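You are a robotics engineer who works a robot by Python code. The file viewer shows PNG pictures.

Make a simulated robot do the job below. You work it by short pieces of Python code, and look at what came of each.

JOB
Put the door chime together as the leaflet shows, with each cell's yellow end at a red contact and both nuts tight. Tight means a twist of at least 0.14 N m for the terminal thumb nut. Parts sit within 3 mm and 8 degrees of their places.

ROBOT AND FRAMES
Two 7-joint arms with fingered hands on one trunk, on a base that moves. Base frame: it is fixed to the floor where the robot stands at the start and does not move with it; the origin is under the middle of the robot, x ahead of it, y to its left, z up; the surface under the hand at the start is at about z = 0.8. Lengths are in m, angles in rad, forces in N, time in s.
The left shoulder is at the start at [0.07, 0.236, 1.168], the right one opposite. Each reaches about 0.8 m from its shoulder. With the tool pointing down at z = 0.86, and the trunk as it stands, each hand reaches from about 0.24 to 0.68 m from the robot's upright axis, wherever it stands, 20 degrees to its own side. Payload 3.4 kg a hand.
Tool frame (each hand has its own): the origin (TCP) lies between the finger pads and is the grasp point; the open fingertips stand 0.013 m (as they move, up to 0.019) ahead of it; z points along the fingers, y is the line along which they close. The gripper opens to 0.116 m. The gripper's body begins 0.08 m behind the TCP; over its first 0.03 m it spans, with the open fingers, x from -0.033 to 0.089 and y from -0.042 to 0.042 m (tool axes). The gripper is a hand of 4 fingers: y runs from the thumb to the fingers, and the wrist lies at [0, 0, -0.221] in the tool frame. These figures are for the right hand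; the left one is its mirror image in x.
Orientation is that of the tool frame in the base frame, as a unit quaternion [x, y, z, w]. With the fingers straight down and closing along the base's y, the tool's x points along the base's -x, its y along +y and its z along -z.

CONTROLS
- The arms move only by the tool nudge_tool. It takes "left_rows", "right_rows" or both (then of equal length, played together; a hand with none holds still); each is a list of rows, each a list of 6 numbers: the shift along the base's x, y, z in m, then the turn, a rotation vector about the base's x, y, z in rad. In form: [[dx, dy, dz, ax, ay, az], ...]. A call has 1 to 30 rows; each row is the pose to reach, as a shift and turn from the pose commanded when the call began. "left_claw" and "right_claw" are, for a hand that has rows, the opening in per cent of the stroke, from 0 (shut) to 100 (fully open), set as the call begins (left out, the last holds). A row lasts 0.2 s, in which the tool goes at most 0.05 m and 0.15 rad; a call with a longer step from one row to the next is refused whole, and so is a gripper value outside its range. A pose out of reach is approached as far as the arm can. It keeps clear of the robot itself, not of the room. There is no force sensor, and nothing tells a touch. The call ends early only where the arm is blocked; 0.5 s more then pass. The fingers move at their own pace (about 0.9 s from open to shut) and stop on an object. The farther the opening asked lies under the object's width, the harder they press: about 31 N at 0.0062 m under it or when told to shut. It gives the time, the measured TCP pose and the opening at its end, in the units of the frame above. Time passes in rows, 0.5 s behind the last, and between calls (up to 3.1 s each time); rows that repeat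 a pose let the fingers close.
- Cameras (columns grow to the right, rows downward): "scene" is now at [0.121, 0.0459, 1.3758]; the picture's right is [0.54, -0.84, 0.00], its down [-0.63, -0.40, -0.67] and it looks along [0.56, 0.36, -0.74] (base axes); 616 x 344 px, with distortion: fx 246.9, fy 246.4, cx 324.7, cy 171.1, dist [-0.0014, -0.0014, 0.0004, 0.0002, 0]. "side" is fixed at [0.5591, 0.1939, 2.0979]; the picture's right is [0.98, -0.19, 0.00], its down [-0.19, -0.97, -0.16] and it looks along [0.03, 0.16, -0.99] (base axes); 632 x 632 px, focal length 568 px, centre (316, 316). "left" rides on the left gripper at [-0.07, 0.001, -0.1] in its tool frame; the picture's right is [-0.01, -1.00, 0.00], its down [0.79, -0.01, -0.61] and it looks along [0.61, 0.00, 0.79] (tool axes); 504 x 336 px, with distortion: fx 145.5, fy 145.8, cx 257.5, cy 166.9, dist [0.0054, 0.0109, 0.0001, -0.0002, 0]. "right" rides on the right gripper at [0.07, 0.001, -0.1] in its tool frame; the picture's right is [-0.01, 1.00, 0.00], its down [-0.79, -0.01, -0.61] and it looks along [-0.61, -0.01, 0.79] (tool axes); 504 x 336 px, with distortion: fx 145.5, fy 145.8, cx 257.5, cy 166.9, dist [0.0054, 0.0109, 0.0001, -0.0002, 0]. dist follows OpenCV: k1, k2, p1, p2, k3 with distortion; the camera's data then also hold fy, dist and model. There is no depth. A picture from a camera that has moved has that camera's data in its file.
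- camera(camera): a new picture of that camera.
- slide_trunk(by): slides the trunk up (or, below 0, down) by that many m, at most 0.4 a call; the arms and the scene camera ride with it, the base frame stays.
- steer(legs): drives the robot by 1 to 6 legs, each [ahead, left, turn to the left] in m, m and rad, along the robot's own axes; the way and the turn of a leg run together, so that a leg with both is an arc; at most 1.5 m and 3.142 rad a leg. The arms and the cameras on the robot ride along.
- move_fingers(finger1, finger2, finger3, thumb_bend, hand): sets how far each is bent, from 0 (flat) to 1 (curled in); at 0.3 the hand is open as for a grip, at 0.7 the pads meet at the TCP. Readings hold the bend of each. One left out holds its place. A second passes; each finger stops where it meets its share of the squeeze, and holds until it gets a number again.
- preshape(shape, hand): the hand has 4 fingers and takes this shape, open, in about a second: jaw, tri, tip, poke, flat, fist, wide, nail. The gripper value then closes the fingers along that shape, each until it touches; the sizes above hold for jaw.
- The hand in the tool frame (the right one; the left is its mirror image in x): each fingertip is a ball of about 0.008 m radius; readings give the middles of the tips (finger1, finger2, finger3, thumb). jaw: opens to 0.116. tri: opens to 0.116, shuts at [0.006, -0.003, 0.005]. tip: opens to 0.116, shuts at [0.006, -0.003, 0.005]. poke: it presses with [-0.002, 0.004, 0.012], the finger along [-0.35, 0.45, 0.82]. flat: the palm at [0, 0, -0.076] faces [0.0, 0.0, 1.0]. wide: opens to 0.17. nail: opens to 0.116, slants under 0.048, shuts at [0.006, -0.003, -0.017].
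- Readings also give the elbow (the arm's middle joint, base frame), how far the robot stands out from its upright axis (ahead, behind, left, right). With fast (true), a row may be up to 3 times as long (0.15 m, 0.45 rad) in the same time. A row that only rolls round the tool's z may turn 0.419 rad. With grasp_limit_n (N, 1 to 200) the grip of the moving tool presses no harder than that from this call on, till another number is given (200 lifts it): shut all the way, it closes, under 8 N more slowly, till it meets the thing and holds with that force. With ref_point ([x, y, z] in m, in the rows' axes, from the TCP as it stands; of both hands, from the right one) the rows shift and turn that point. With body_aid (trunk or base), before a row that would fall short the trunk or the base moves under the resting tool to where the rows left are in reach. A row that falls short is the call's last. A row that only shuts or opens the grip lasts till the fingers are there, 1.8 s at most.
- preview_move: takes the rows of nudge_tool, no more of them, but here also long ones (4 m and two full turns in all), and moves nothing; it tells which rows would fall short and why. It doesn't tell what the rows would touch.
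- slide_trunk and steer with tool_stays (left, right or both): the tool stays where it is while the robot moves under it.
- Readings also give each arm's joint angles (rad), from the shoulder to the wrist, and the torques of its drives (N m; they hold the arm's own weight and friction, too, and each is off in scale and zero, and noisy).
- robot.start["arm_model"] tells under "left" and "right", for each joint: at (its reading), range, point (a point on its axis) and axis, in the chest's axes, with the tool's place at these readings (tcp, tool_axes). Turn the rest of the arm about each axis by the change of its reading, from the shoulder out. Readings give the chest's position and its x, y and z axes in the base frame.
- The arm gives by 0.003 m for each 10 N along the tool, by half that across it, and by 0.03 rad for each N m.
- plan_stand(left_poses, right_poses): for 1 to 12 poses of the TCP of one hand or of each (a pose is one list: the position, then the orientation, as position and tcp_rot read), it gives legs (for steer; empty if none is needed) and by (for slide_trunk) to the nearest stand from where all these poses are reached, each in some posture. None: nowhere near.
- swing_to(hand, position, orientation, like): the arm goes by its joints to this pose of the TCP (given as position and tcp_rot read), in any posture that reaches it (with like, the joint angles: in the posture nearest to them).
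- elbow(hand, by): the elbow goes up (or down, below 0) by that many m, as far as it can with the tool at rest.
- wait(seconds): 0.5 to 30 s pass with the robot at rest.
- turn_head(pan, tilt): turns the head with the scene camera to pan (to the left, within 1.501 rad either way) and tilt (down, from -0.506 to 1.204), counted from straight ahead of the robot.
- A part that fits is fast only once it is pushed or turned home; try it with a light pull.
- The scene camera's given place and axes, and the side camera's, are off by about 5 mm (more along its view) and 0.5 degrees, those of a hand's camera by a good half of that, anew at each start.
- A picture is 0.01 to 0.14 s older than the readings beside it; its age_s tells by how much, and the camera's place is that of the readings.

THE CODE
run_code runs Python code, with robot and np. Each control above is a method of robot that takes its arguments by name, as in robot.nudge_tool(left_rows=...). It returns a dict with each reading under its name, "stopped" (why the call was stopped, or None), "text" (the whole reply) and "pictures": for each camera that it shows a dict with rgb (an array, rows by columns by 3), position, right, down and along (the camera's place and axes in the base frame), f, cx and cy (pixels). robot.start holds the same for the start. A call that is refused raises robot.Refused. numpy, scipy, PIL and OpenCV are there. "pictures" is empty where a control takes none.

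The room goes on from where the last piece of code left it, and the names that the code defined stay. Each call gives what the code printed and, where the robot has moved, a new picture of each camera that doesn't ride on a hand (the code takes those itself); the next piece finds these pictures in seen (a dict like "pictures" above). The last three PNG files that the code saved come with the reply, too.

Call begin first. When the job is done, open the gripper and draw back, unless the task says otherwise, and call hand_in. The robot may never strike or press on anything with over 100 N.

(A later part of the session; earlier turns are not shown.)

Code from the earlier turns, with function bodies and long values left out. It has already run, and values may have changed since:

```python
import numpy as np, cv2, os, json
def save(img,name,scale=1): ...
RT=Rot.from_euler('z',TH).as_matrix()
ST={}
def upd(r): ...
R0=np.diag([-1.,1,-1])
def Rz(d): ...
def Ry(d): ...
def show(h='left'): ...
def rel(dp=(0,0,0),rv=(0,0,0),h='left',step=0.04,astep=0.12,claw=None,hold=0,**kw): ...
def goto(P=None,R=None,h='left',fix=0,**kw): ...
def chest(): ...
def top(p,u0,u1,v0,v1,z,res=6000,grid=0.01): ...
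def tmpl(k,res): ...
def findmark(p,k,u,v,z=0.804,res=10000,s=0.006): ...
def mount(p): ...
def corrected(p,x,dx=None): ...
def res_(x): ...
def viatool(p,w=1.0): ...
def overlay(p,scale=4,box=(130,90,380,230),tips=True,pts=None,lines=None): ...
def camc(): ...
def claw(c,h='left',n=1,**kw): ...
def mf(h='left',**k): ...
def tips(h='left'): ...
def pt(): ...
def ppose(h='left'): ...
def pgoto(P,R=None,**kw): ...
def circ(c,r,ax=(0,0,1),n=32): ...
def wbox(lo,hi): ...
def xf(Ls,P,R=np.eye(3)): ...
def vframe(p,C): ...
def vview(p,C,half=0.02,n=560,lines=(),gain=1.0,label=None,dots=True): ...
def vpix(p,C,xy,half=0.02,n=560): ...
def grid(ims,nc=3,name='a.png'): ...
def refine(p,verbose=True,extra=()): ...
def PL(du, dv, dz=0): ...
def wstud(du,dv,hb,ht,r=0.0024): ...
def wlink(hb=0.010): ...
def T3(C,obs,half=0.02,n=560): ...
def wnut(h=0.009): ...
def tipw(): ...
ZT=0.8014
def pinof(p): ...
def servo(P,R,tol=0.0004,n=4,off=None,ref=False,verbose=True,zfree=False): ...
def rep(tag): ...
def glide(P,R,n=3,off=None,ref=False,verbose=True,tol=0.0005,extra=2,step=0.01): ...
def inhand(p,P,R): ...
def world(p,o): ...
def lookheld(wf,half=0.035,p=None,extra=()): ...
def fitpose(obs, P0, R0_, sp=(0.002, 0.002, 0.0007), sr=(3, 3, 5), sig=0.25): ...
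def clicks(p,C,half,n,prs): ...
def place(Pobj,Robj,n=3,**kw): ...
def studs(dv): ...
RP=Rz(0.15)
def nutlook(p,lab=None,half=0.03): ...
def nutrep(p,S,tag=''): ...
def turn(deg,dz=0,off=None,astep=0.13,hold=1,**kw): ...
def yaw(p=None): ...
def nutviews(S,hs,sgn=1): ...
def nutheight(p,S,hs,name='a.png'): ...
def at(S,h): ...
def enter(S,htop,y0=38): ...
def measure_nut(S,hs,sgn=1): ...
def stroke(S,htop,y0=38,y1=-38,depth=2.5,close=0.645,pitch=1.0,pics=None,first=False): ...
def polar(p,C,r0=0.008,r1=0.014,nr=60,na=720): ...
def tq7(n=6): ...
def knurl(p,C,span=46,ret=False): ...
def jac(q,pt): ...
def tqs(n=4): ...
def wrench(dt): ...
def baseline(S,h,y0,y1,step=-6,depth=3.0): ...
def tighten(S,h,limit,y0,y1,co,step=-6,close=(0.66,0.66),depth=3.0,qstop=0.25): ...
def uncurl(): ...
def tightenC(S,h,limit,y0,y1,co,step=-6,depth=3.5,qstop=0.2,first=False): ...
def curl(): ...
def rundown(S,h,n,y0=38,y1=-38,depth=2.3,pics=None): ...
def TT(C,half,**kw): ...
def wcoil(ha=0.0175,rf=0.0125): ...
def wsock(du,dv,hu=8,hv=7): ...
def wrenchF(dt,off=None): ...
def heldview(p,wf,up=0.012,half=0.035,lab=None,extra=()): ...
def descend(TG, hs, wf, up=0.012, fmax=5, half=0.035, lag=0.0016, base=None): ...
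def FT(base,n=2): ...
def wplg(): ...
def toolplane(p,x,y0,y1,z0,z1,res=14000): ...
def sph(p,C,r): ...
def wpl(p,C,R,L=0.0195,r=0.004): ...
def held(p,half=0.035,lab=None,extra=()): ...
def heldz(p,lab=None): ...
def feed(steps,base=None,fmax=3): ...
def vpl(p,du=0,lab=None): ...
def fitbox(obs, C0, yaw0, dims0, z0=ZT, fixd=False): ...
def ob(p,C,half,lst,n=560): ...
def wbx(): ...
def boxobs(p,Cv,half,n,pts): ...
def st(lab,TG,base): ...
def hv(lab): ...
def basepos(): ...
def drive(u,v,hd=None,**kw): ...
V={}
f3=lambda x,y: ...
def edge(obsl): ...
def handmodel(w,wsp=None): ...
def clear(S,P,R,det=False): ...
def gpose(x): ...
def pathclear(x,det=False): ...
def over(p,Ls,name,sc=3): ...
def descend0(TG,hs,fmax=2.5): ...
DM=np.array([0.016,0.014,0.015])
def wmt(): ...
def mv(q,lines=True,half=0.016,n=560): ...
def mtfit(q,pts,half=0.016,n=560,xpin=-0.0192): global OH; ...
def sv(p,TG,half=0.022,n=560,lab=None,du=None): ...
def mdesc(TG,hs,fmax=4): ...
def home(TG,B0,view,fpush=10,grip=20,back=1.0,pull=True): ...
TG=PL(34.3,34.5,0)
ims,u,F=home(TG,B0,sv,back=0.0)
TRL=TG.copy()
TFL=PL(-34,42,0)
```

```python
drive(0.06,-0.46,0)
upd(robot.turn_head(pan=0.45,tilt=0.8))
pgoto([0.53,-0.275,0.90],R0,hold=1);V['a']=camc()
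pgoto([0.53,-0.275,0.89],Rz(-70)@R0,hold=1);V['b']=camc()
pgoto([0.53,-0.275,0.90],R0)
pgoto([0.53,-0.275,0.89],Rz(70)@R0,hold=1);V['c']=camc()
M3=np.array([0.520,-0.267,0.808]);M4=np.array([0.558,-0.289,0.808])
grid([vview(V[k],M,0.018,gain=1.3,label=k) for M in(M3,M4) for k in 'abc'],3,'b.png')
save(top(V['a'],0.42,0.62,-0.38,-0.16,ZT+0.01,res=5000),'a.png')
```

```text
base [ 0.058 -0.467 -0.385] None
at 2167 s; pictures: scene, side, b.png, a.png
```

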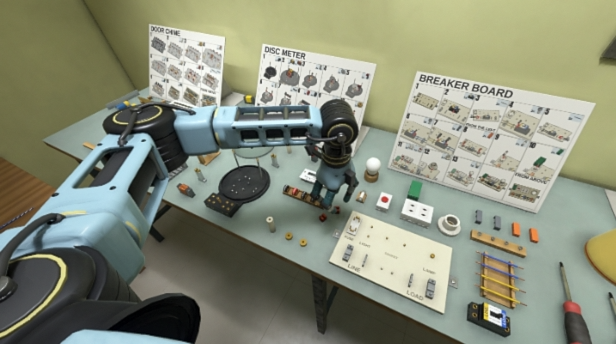

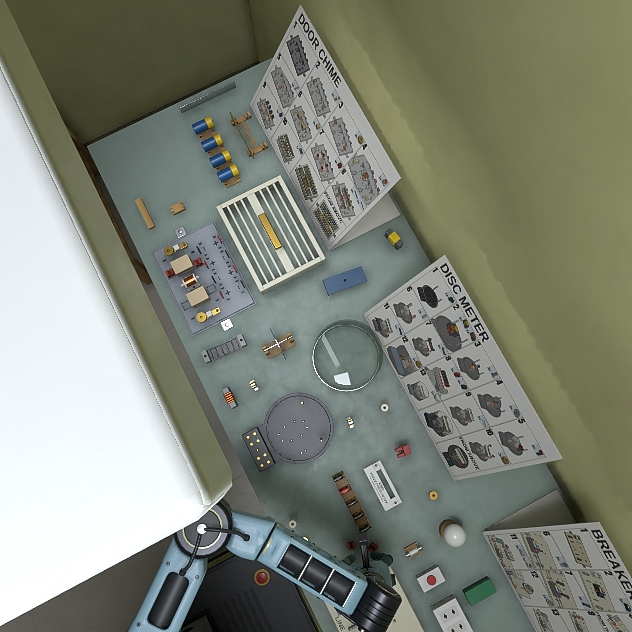

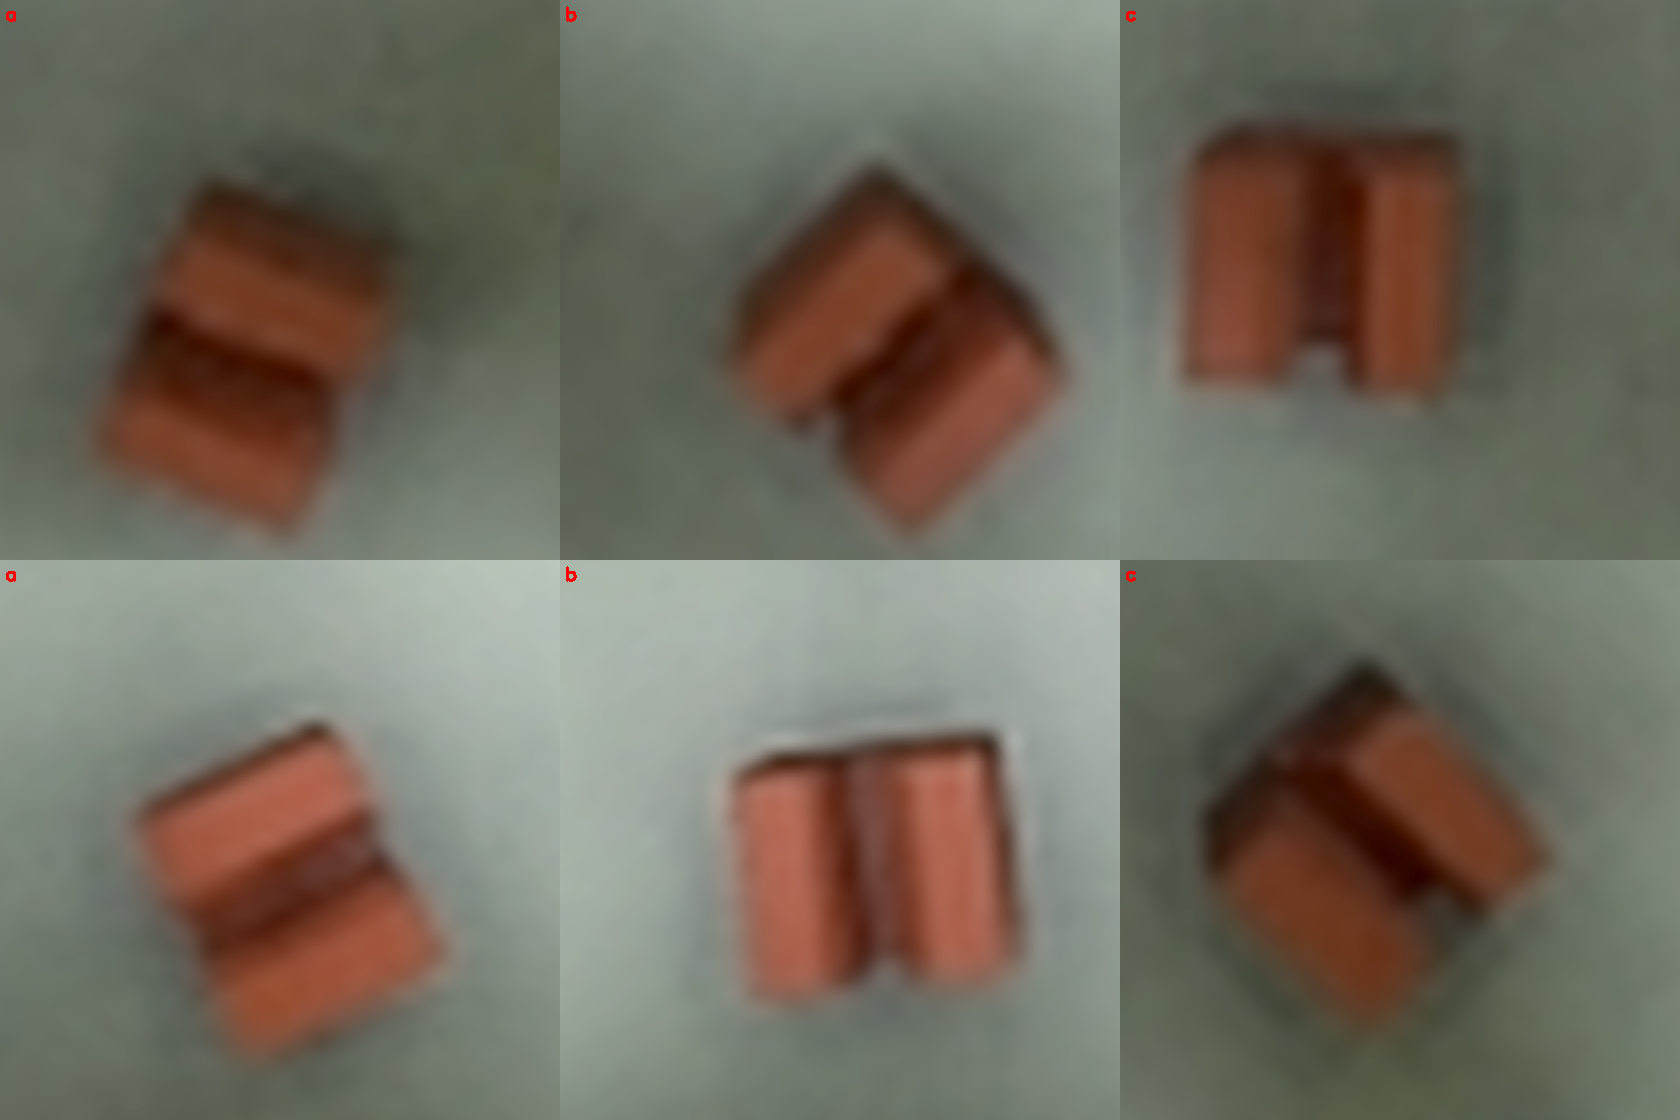

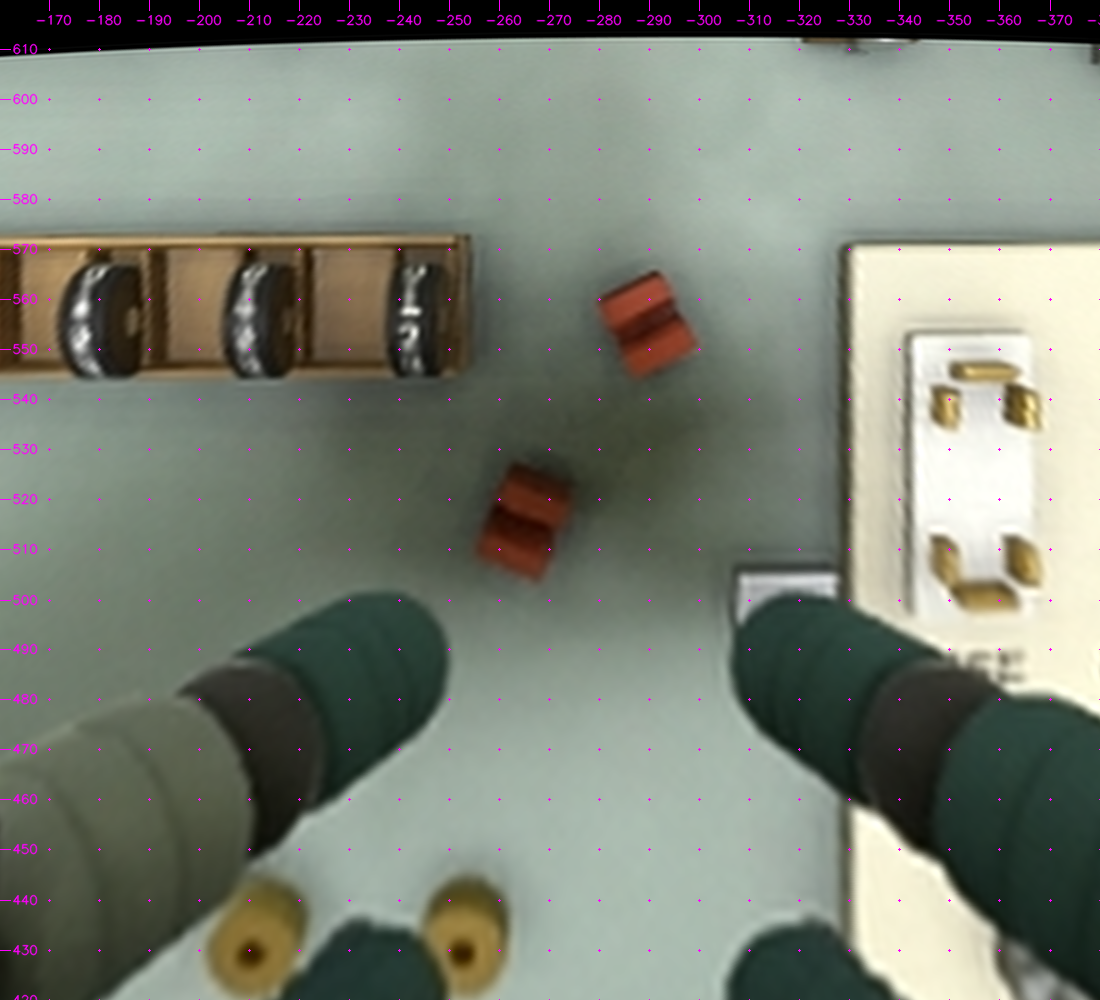

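```python
o=ob(V['a'],M3,0.018,[((1,1,0),(207,177)),((1,-1,0),(402,250)),((-1,1,1),(88,448)),((-1,-1,1),(294,543))])+\
 ob(V['b'],M3,0.018,[((1,-1,0),(878,155)),((1,1,1),(722,365)),((-1,-1,1),(1073,378)),((-1,1,1),(909,545))])+\
 ob(V['c'],M3,0.018,[((-1,1,0),(1232,125)),((1,1,0),(1465,130)),((-1,-1,1),(1180,385)),((1,-1,1),(1447,400))])
MC,yMC,_=fitbox(o,M3,-21,DM,fixd=True)
o=ob(V['a'],M4,0.018,[((1,-1,0),(320,718)),((1,1,1),(130,822)),((-1,1,1),(250,1067)),((-1,-1,1),(452,962))])+\
 ob(V['b'],M4,0.018,[((-1,-1,0),(998,732)),((1,-1,1),(728,778)),((1,1,1),(748,1006)),((-1,1,1),(1020,980))])+\
 ob(V['c'],M4,0.018,[((1,1,0),(1368,655)),((-1,1,0),(1200,820)),((1,-1,1),(1557,858)),((-1,-1,1),(1365,1042))])
MD,yMD,_=fitbox(o,M4,25,DM,fixd=True)
RM=Rz(yMC);RH=RM@R0
pgoto(MC+[0,0,0.07],RH,claw=23)
p=glide(MC+[0,0,0.035],RH,n=2);V['a']=p
p2=glide(MC+[0,0,0.0095],RH,n=3);V['b']=p2
grid([vview(q,MC+[0,0,0.008],0.025,n=700,lines=xf(wmt(),MC,RM),gain=1.3) for q in(p,p2)],2)
```

```text
centre [ 515.83 -264.51] yaw -23.22 dims [16. 14. 15.] res [-0.6 -0.7 -0.5 -0.2 -0.3  0.1 -0.4 -0.4 -0.4 -0.2 -0.1  0.3 -0.6  0.5 -0.3 -0.4 -0.7  0.4 -0.2  1.   0.   0.7 -0.6  0.8]
centre [ 555.41 -288.7 ] yaw 26.36 dims [16. 14. 15.] res [-0.5 -0.3 -0.4  0.4 -0.7 -0.5 -0.7 -0.1 -0.2 -0.3 -0.4 -0.1 -0.1 -0.4 -0.9 -0.2 -0.4  0.6 -0.7  0.7 -0.5  0.8 -0.1  0.3]
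glide: meas-target [-0.54 -0.22  0.37] est [-0.22 -0.09  0.15] rot [-0.02  0.14  0.19] n 2
glide: meas-target [-1.35  0.36  0.1 ] est [-0.54  0.15  0.04] rot [-0.12 -0.06  0.14] n 5
at 2175 s; pictures: scene, side, a.png
```

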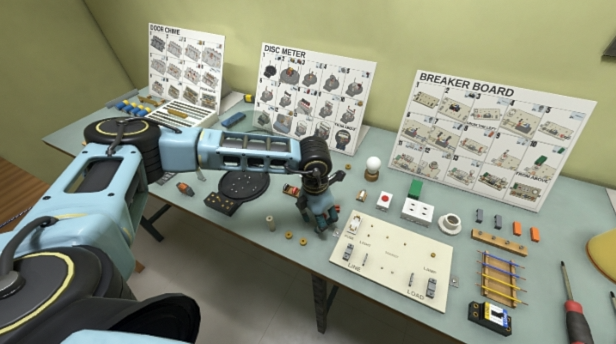

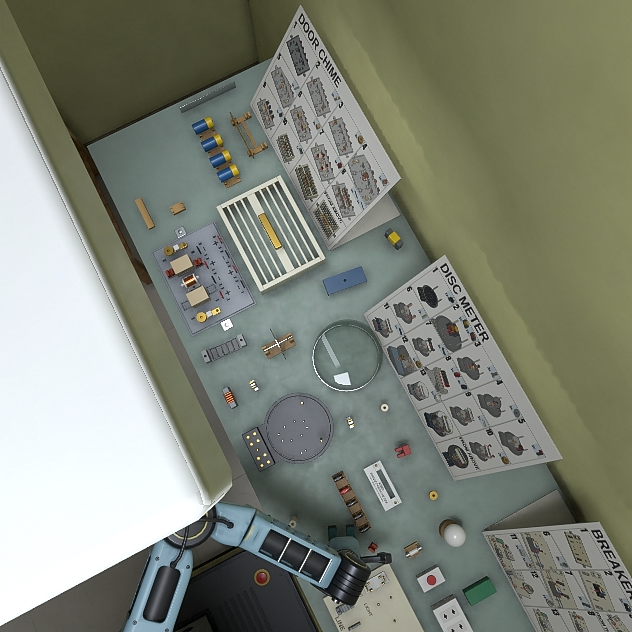

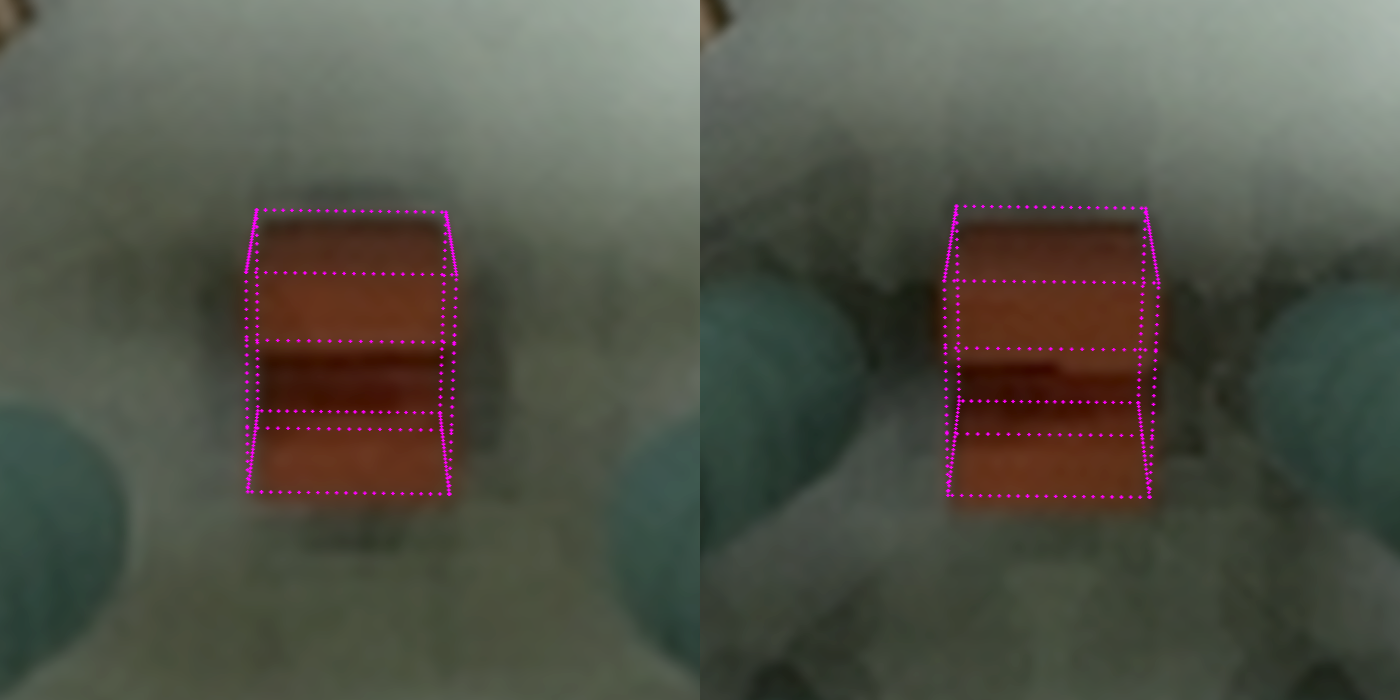

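```python
claw(0,n=6,grasp_limit_n=10);upd(robot.wait(seconds=0.5));pt()
pGrip=camc();OH=inhand(pGrip,MC+RM@[-0.001,0,0],Rz(1.3)@RM)
rel([0,0,0.008],step=0.003,hold=1);pA=camc();pt()
rel([0,0,0.04],step=0.015,hold=1);pB=camc();pt()
grid([mv(pGrip),mv(pB),mv(pB,False)])
```

```text
0.0059 [0.67, 0.71, 0.72, 0.67] [[-18.5, 13.2, 4.1], [18.7, 6.0, 3.7], [18.2, -5.6, 3.7], [-17.1, -12.1, 2.9]]
0.0059 [0.67, 0.71, 0.72, 0.67] [[-18.5, 13.2, 4.1], [18.7, 6.0, 3.7], [18.2, -5.6, 3.7], [-17.1, -12.1, 2.9]]
0.0059 [0.67, 0.71, 0.72, 0.67] [[-18.5, 13.2, 4.1], [18.7, 6.0, 3.7], [18.2, -5.6, 3.7], [-17.1, -12.1, 2.9]]
at 2180 s; pictures: scene, side, a.png
```

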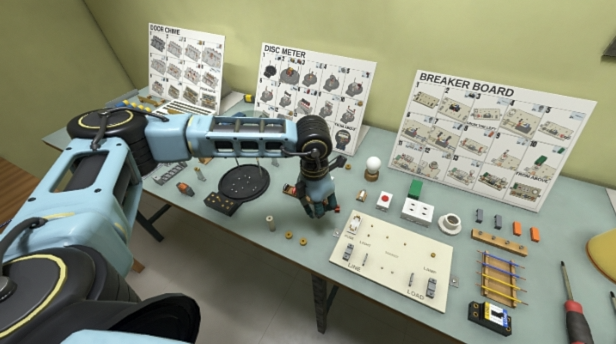

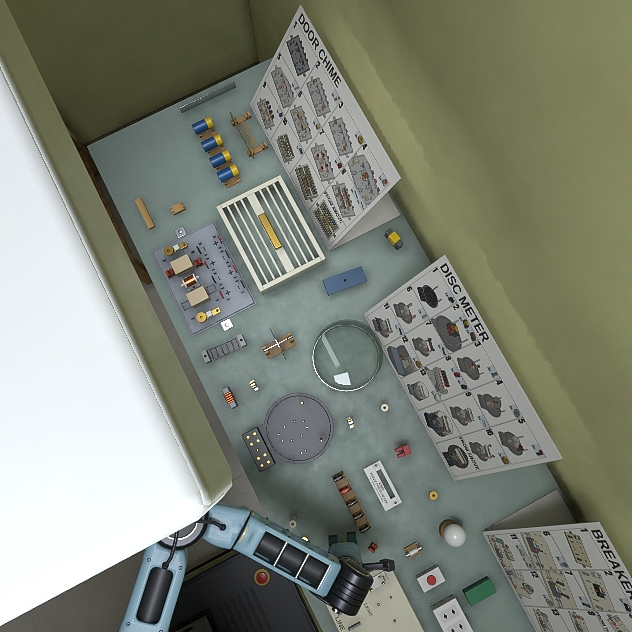

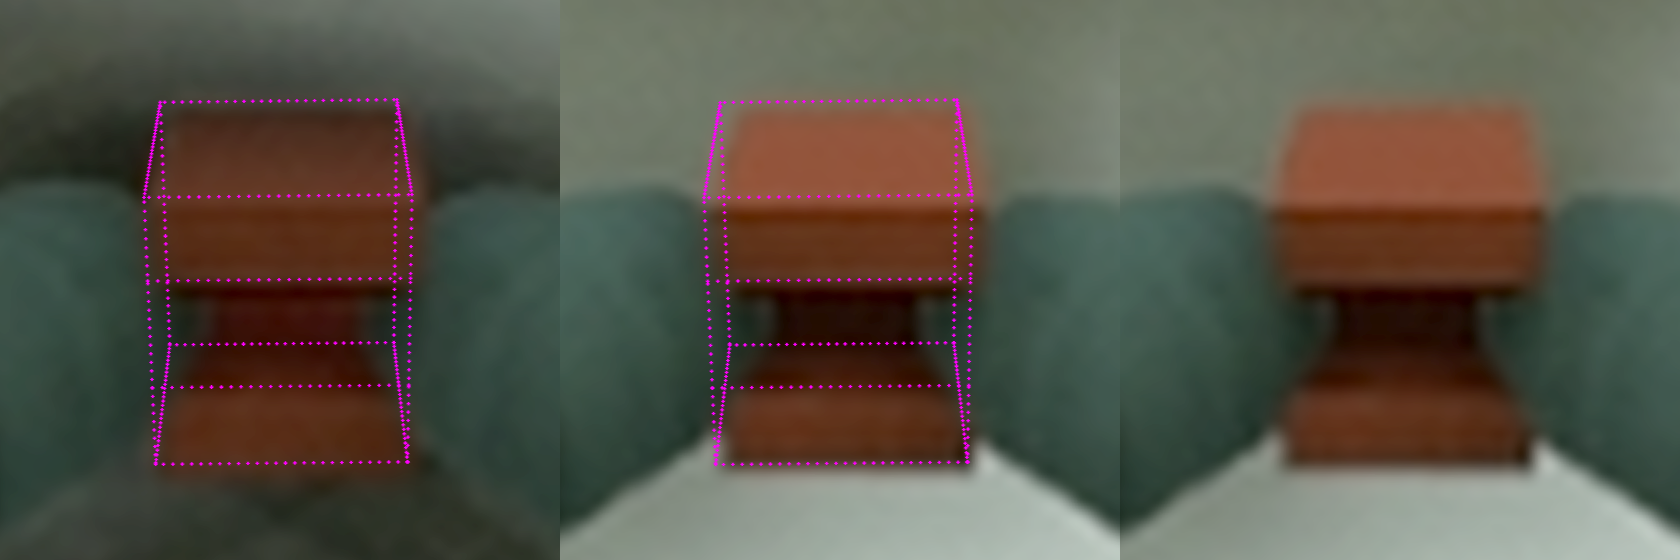

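```python
mtfit(pB,[(1295,106),(1528,104),(1272,207),(1548,205),(1282,470),(1537,470)],xpin=-0.0187)
pgoto([0.46,-0.27,0.97],R0,step=0.02)
drive(0.06,0.29,0);pt()
upd(robot.turn_head(pan=0.5,tilt=0.8))
TG=PL(-34,-42,0);RO=RP;Rt=RO@OH[1].T
goto(TG+[-0.01,0.0,0.06]-Rt@OH[0],Rt,step=0.025);show()
p=place(TG+[-0.012,0,0.035],RO,n=2);V['a']=p
a=sv(p,TG,0.035,560)
p2=place(TG+[-0.016,0,0.028],RO,n=1);V['b']=p2
grid([a,sv(p2,TG,0.035,560),mv(p2)])
```

```text
d [-0.43 -0.59  0.21] rot [-0.83 -0.71 -0.42] res [-0.2  -0.04  0.12  0.1   0.26 -0.09 -0.33  0.06  0.19 -0.   -0.06  0.02] xpin -0.34 OH [-19.21  -0.24  14.91]
base [ 0.061  0.292 -0.328] None
0.0059 [0.67, 0.71, 0.72, 0.67] [[-18.9, 11.9, 4.3], [18.7, 6.0, 3.7], [18.2, -5.6, 3.7], [-17.1, -12.1, 2.9]]
left P [0.3974 0.3778 0.8827] rpy [ 0.58  0.84 -0.61] w 0.0059 q [1.408, 0.693, -1.623, 2.21, -1.754, 1.532, -0.049] stop None
glide: meas-target [-0.32 -0.15 -0.47] est [-0.13 -0.06 -0.19] rot [ 0.07 -0.13  0.02] n 2
glide: meas-target [-0.15  0.74  0.53] est [-0.06  0.3   0.21] rot [ 0.05 -0.13  0.09] n 2
at 2192 s; pictures: scene, side, a.png
```

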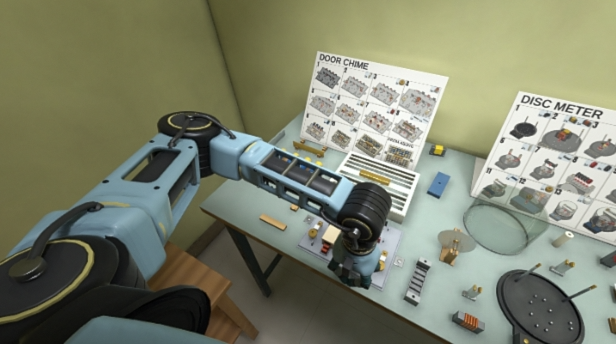

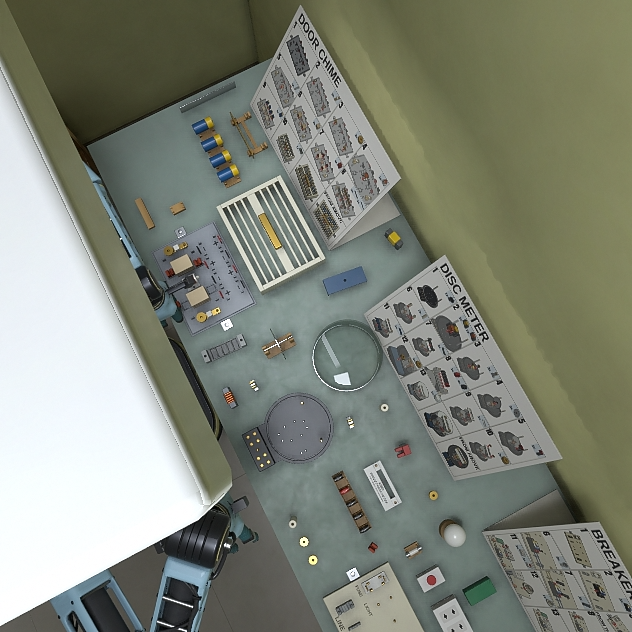

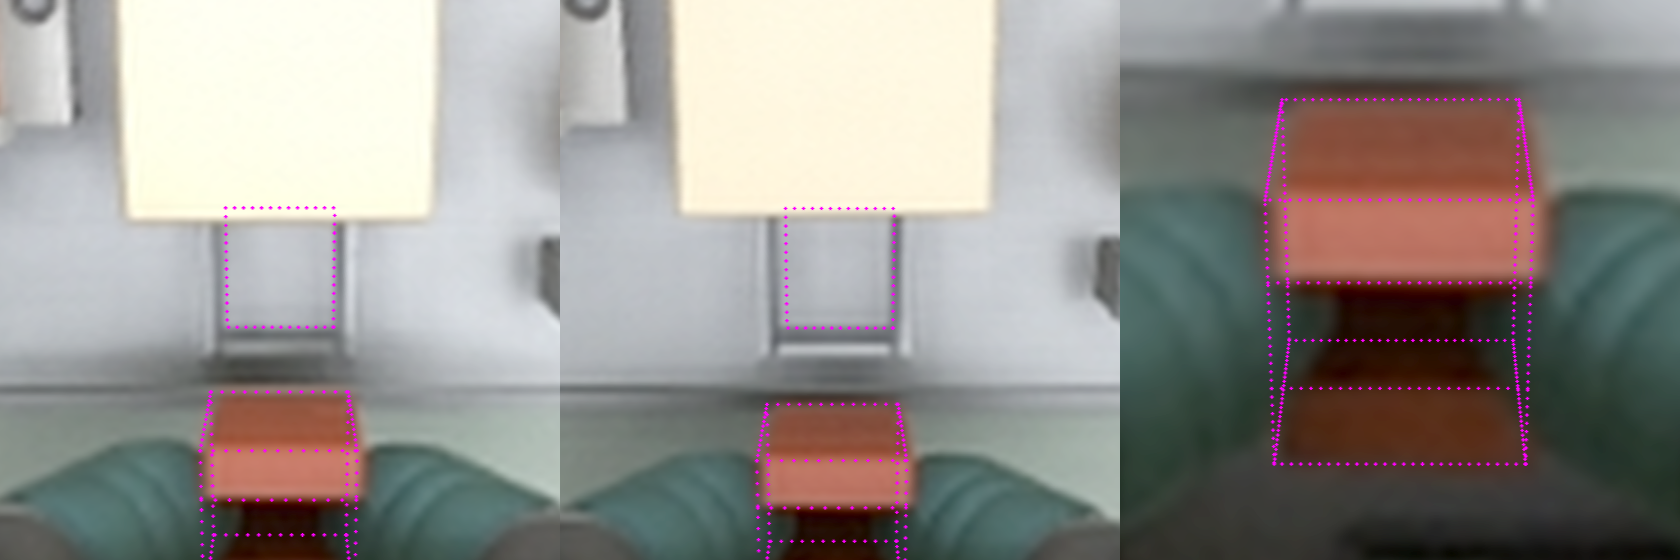

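```python
OH=(OH[0]+[0,-0.00045,0],OH[1])
TG=PL(-34.1,-41.7,0)
p=place(TG+[0,0,0.012],RO,n=2,extra=0)
p=place(TG+[0,0,0.0055],RO,n=2,extra=4,tol=0.0004)
ims,B0=mdesc(TG,[5.5,4.2,3,1.7,0.4,-0.8])
grid(ims)
```

```text
glide: meas-target [ 0.01 -0.43 -0.31] est [ 0.   -0.17 -0.13] rot [ 0.12 -0.06  0.04] n 2
glide: meas-target [-0.19  0.45 -0.27] est [-0.08  0.18 -0.11] rot [ 0.06 -0.12  0.03] n 3
h 4.2 obj-target [-0.64 -0.05  4.09] F [-0.1 -0.1  0. ]
h 3.0 obj-target [0.35 0.87 2.57] F [ 0.1 -0.1 -0.3]
h 1.7 obj-target [-0.03  0.25  1.74] F [ 0.1 -0.1 -0.3]
h 0.4 obj-target [ 0.34 -0.19  0.68] F [ 0.1 -0.1 -0.5]
h -0.8 obj-target [ 0.45  0.15 -0.12] F [ 0.3  0.2 -0.1]
at 2203 s; pictures: scene, side, a.png
```

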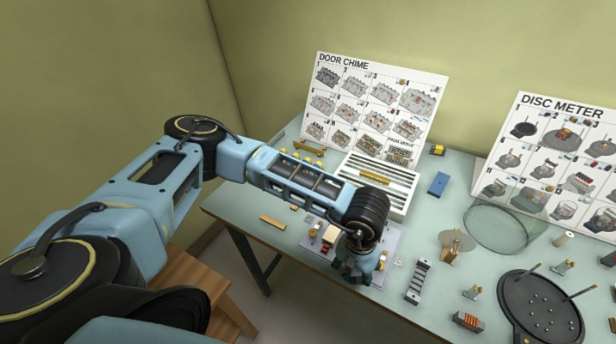

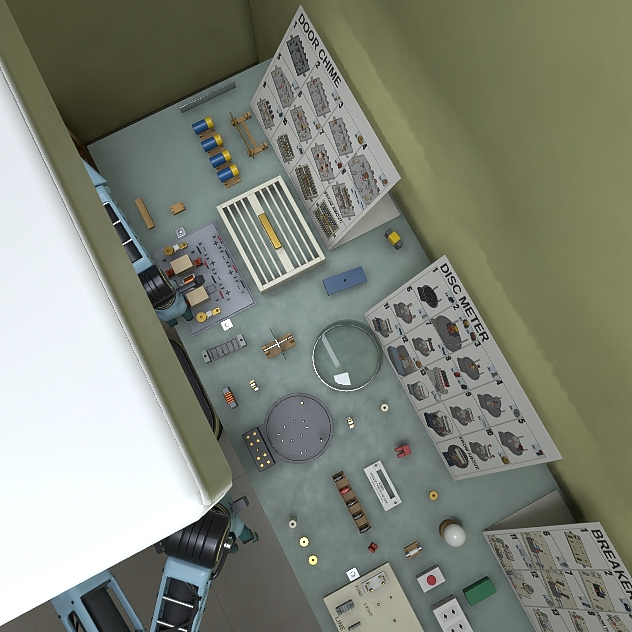

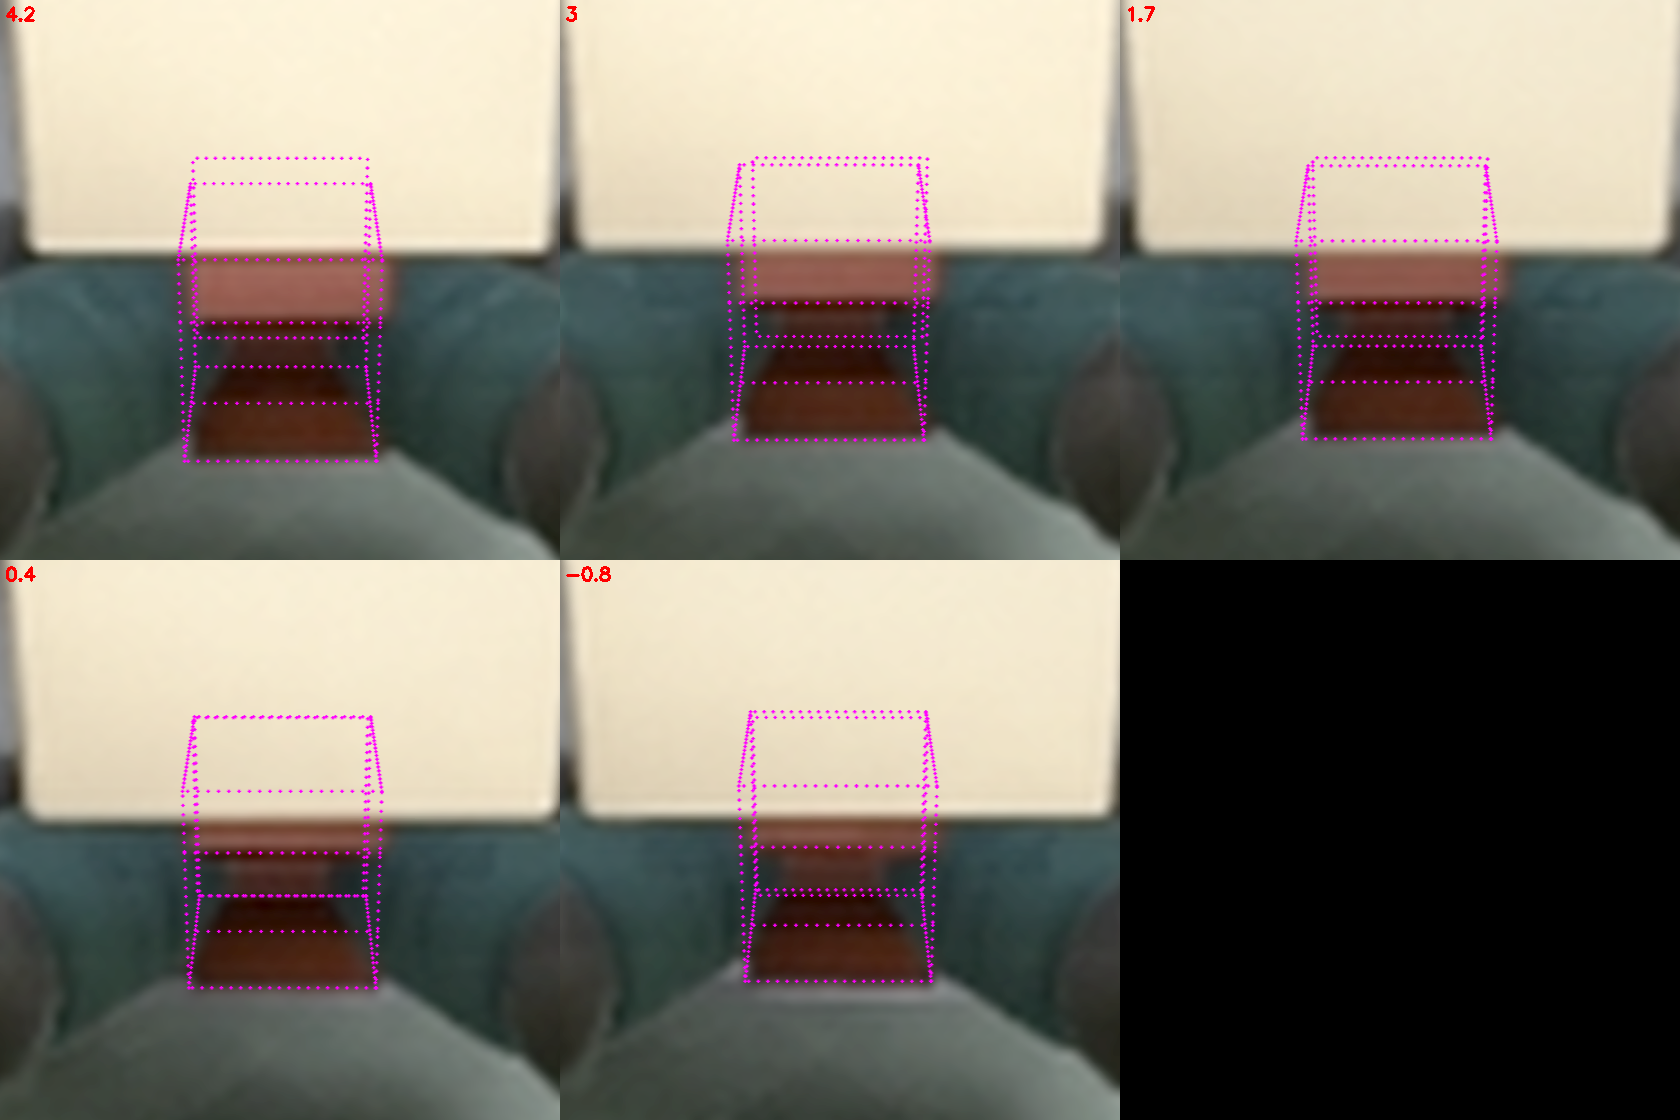

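```python
ims,u,F=home(TG,B0,sv,back=-0.5)
if F[2]>1.2:
    rel([0,0,-max(u,0.0008)],step=0.002,hold=1)
    claw(21,n=4);pt()
    rel([-0.002,0,0.012],step=0.004);rel([-0.02,0,0.04],step=0.015)
    pgoto([0.385,0.40,0.87],Ry(-15)@R0,hold=1,grasp_limit_n=10);p=camc()
    ims.append(vview(p,PL(-34,0,8),0.06,lines=xf(wmt(),TG,RP)+xf(wmt(),TFL,RP),gain=1.1))
grid(ims)
```

```text
push0 obj-target [ 0.35 -0.33 -0.04] F [-0.   0.5 -3.1] [[-18.3, 10.8, 3.7], [-17.7, -10.5, 4.4]]
push1 obj-target [ 0.5  -0.48 -0.22] F [ 0.8  0.2 -5.7] [[-18.3, 10.8, 3.7], [-17.0, -11.0, 2.8]]
push2 obj-target [ 0.08  0.02 -0.85] F [ 0.4  1.1 -8.6] [[-18.3, 10.8, 3.7], [-17.8, -10.1, 2.5]]
push3 obj-target [ 0.09 -0.5  -0.79] F [ -0.3   0.7 -11.2] [[-18.3, 10.8, 3.7], [-17.8, -10.1, 2.5]]
up obj-target [ 0.15 -0.25 -0.11] F [-1.4  0.  -0.8] [[-18.3, 10.8, 3.7], [-17.9, -10.9, 2.5]]
pull0 obj-target [ 0.17  0.34 -0.33] F [-2.3  0.5  1.2] [[-18.3, 10.8, 3.7], [-18.4, -11.3, 4.2]]
pull1 obj-target [ 0.2   0.11 -0.27] F [-0.8  0.3  2.3] [[-18.3, 10.8, 3.7], [-17.4, -10.9, 4.2]]
0.024 [0.61, 0.62, 0.62, 0.62] [[-19.1, 20.9, 5.3], [18.8, 19.5, 3.9], [18.9, -20.6, 4.2], [-18.5, -20.0, 4.3]]
at 2218 s; pictures: scene, side, a.png
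```

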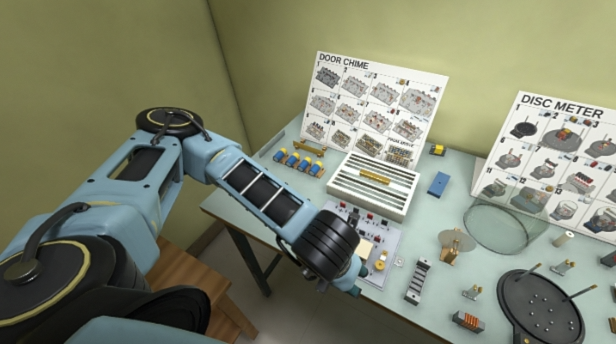

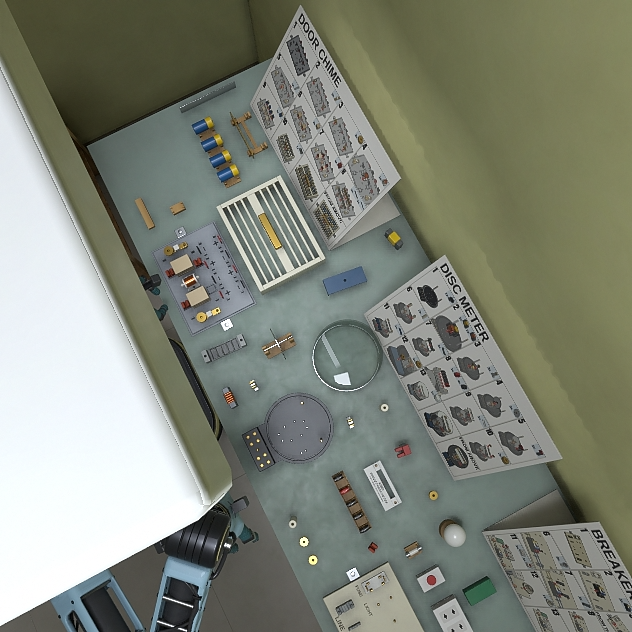

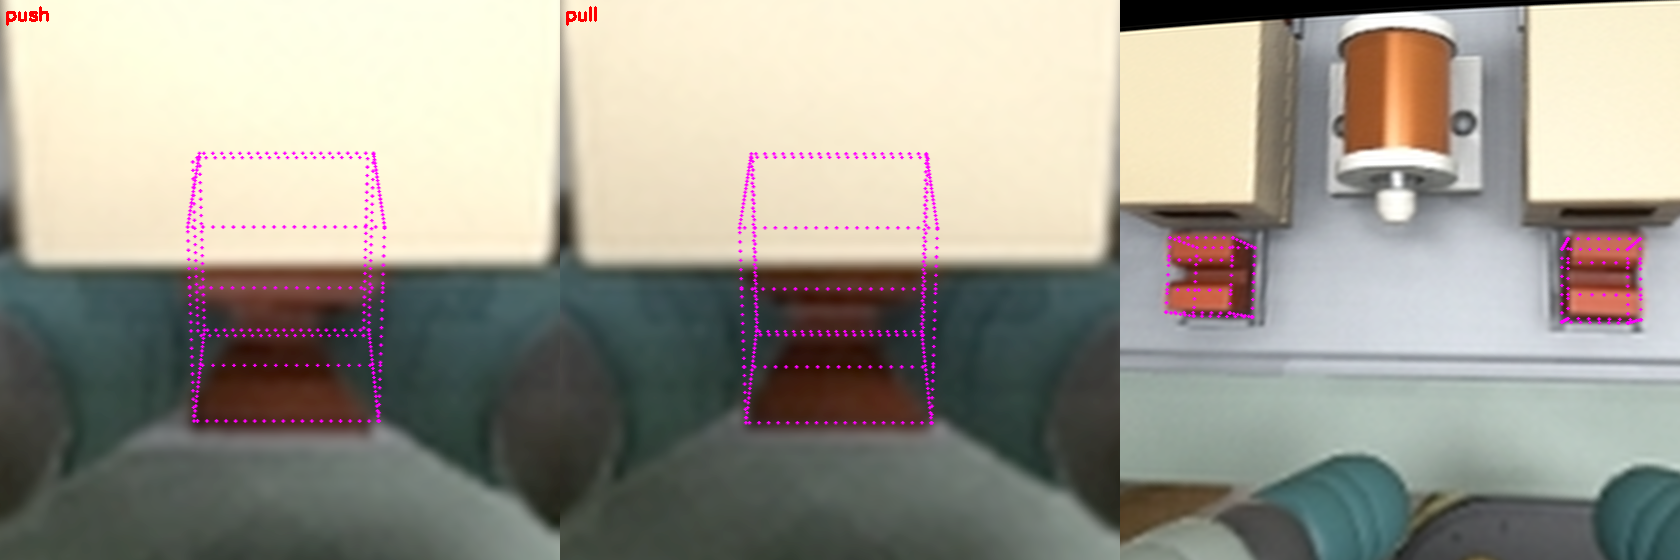

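```python
pgoto([0.44,0.45,0.93],R0);pgoto([0.46,0.49,0.98],R0,claw=26)
drive(0.06,-0.46,0)
pgoto(MD+[0,0,0.09],Rz(60)@R0)
RM=Rz(yMD);RH=Rz(yMD+90)@Ry(22)@R0
pgoto(MD+[0,0,0.07],RH);show()
p=glide(MD+[0,0,0.035],RH,n=2);V['a']=p
t0=tqs(2)
p2=glide(MD+[0,0,0.0095],RH,n=4);V['b']=p2;print(FT(t0).round(1))
grid([vview(q,MD+[0,0,0.008],0.025,n=700,lines=xf(wmt(),MD,RM),gain=1.3) for q in(p,p2)],2);save(p2['rgb'],'b.png',2)
```

```text
base [ 0.063 -0.465 -0.099] None
left P [ 0.5624 -0.3019  0.8837] rpy [ -0.47  21.92 116.5 ] w 0.0286 q [1.337, 0.977, -1.504, 1.831, -1.634, 1.108, 1.29] stop None
glide: meas-target [ 0.25 -0.74 -0.66] est [ 0.1  -0.29 -0.26] rot [0.   0.27 0.18] n 2
glide: meas-target [ 0.35  0.69 -0.36] est [ 0.14  0.27 -0.14] rot [ 0.19 -0.22  0.14] n 5
[-0.2 -0.2  0.1]
at 2235 s; pictures: scene, side, a.png, b.png
```

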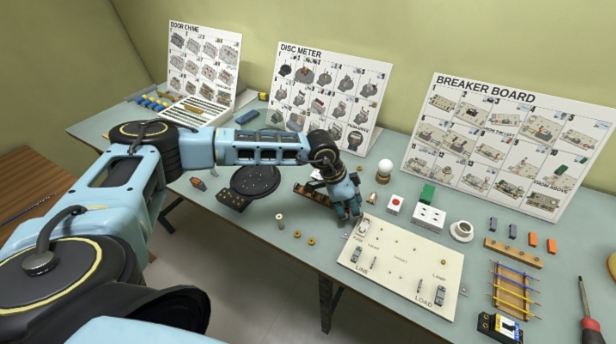

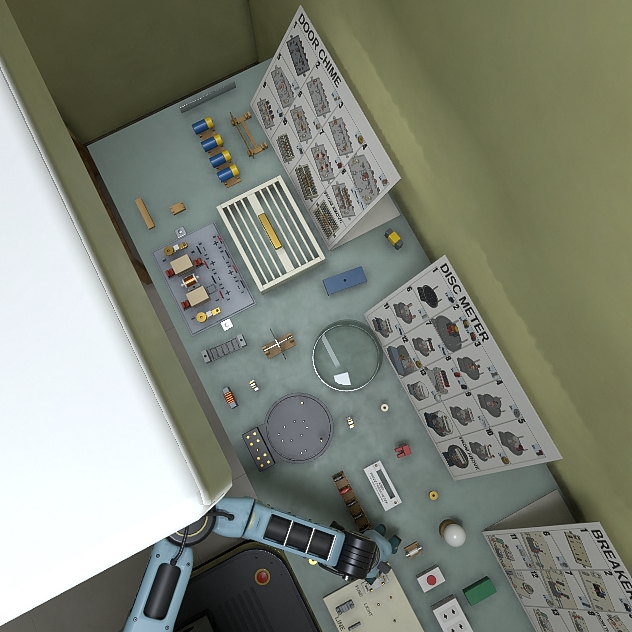

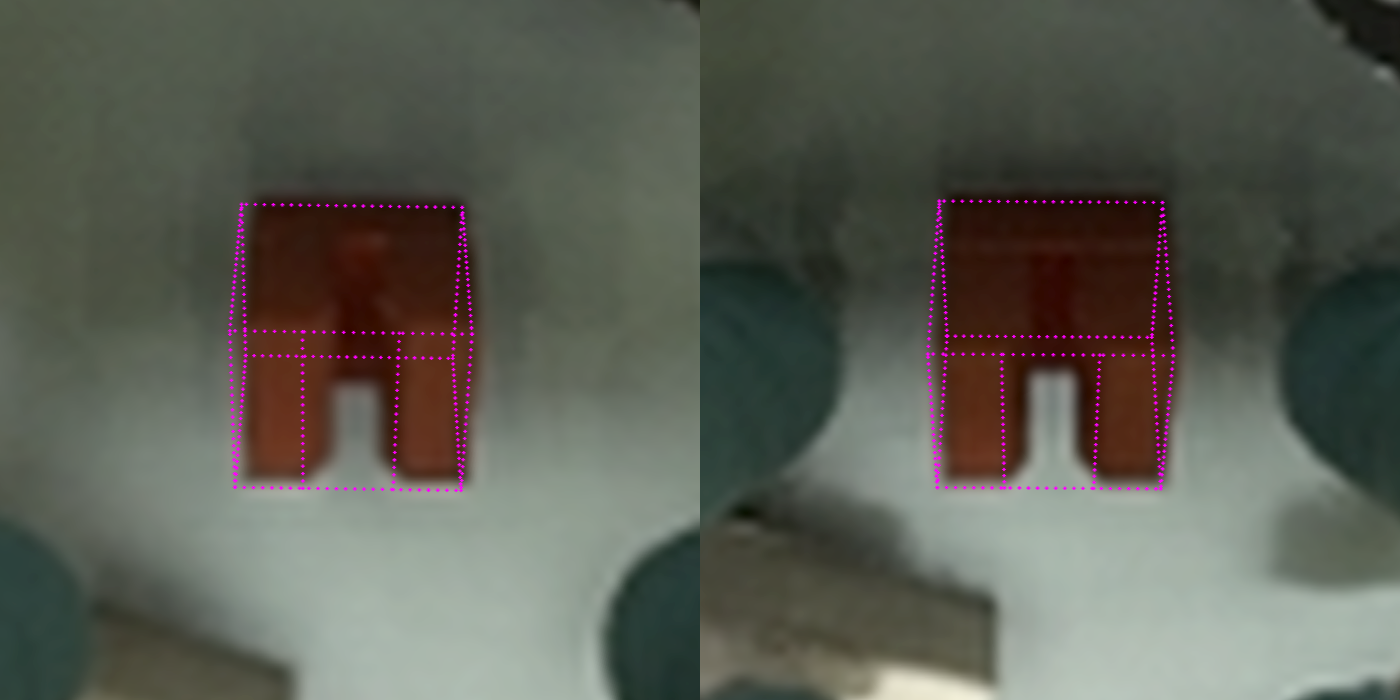

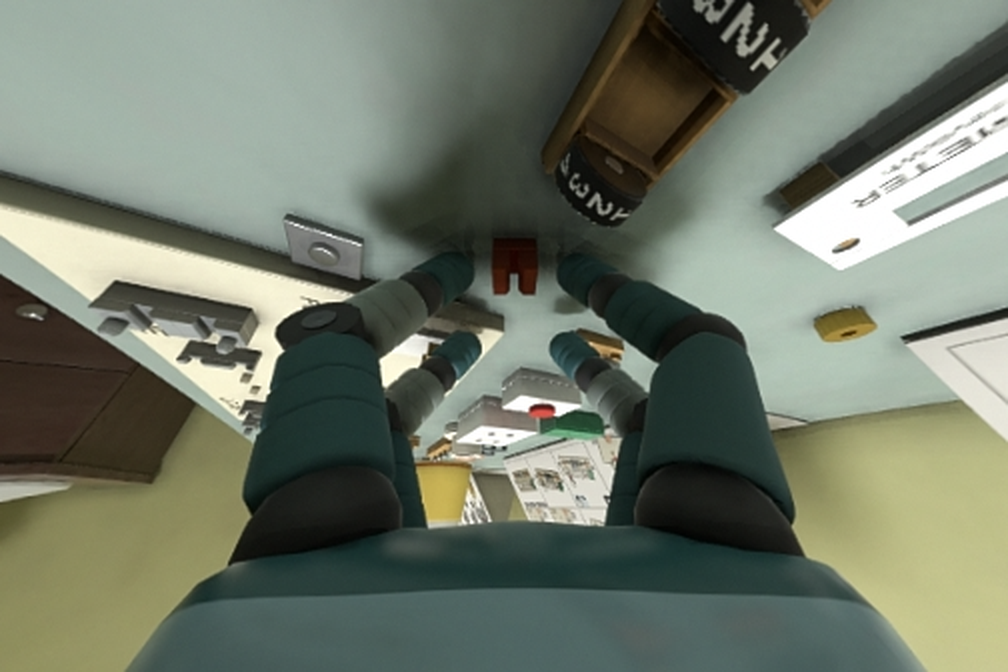

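```python
claw(0,n=6,grasp_limit_n=10);upd(robot.wait(seconds=0.5));pt()
pGrip=camc();OH=inhand(pGrip,MD,RM)
rel([0,0,0.008],step=0.003,hold=1);pt()
rel([0,0,0.06],step=0.015,hold=1);pB=camc();pt()
ims=[mv(pGrip,half=0.02),mv(pB,half=0.02)]
if tips()[0,1]-tips()[3,1]>0.022:
    pgoto([0.47,-0.27,0.97],Rz(90)@Ry(22)@R0,step=0.02)
    drive(0.06,0.31,0);pt();ims.append(mv(camc(),half=0.02))
grid(ims)
```

```text
0.0075 [0.66, 0.71, 0.71, 0.66] [[-18.7, 14.2, 4.9], [17.9, 5.3, 2.6], [19.4, -5.7, 2.9], [-19.2, -12.0, 3.9]]
0.0075 [0.66, 0.71, 0.71, 0.66] [[-18.7, 14.2, 4.9], [17.9, 5.3, 2.6], [19.4, -5.7, 2.9], [-19.2, -12.0, 3.9]]
0.0074 [0.66, 0.71, 0.71, 0.66] [[-18.7, 14.2, 4.9], [17.9, 5.3, 2.6], [19.4, -5.7, 2.9], [-19.2, -12.0, 3.9]]
base [0.056 0.31  0.302] None
0.0074 [0.66, 0.71, 0.71, 0.66] [[-18.7, 14.2, 4.9], [17.9, 5.3, 2.6], [19.4, -5.7, 2.9], [-19.2, -12.0, 3.9]]
at 2246 s; pictures: scene, side, a.png
```

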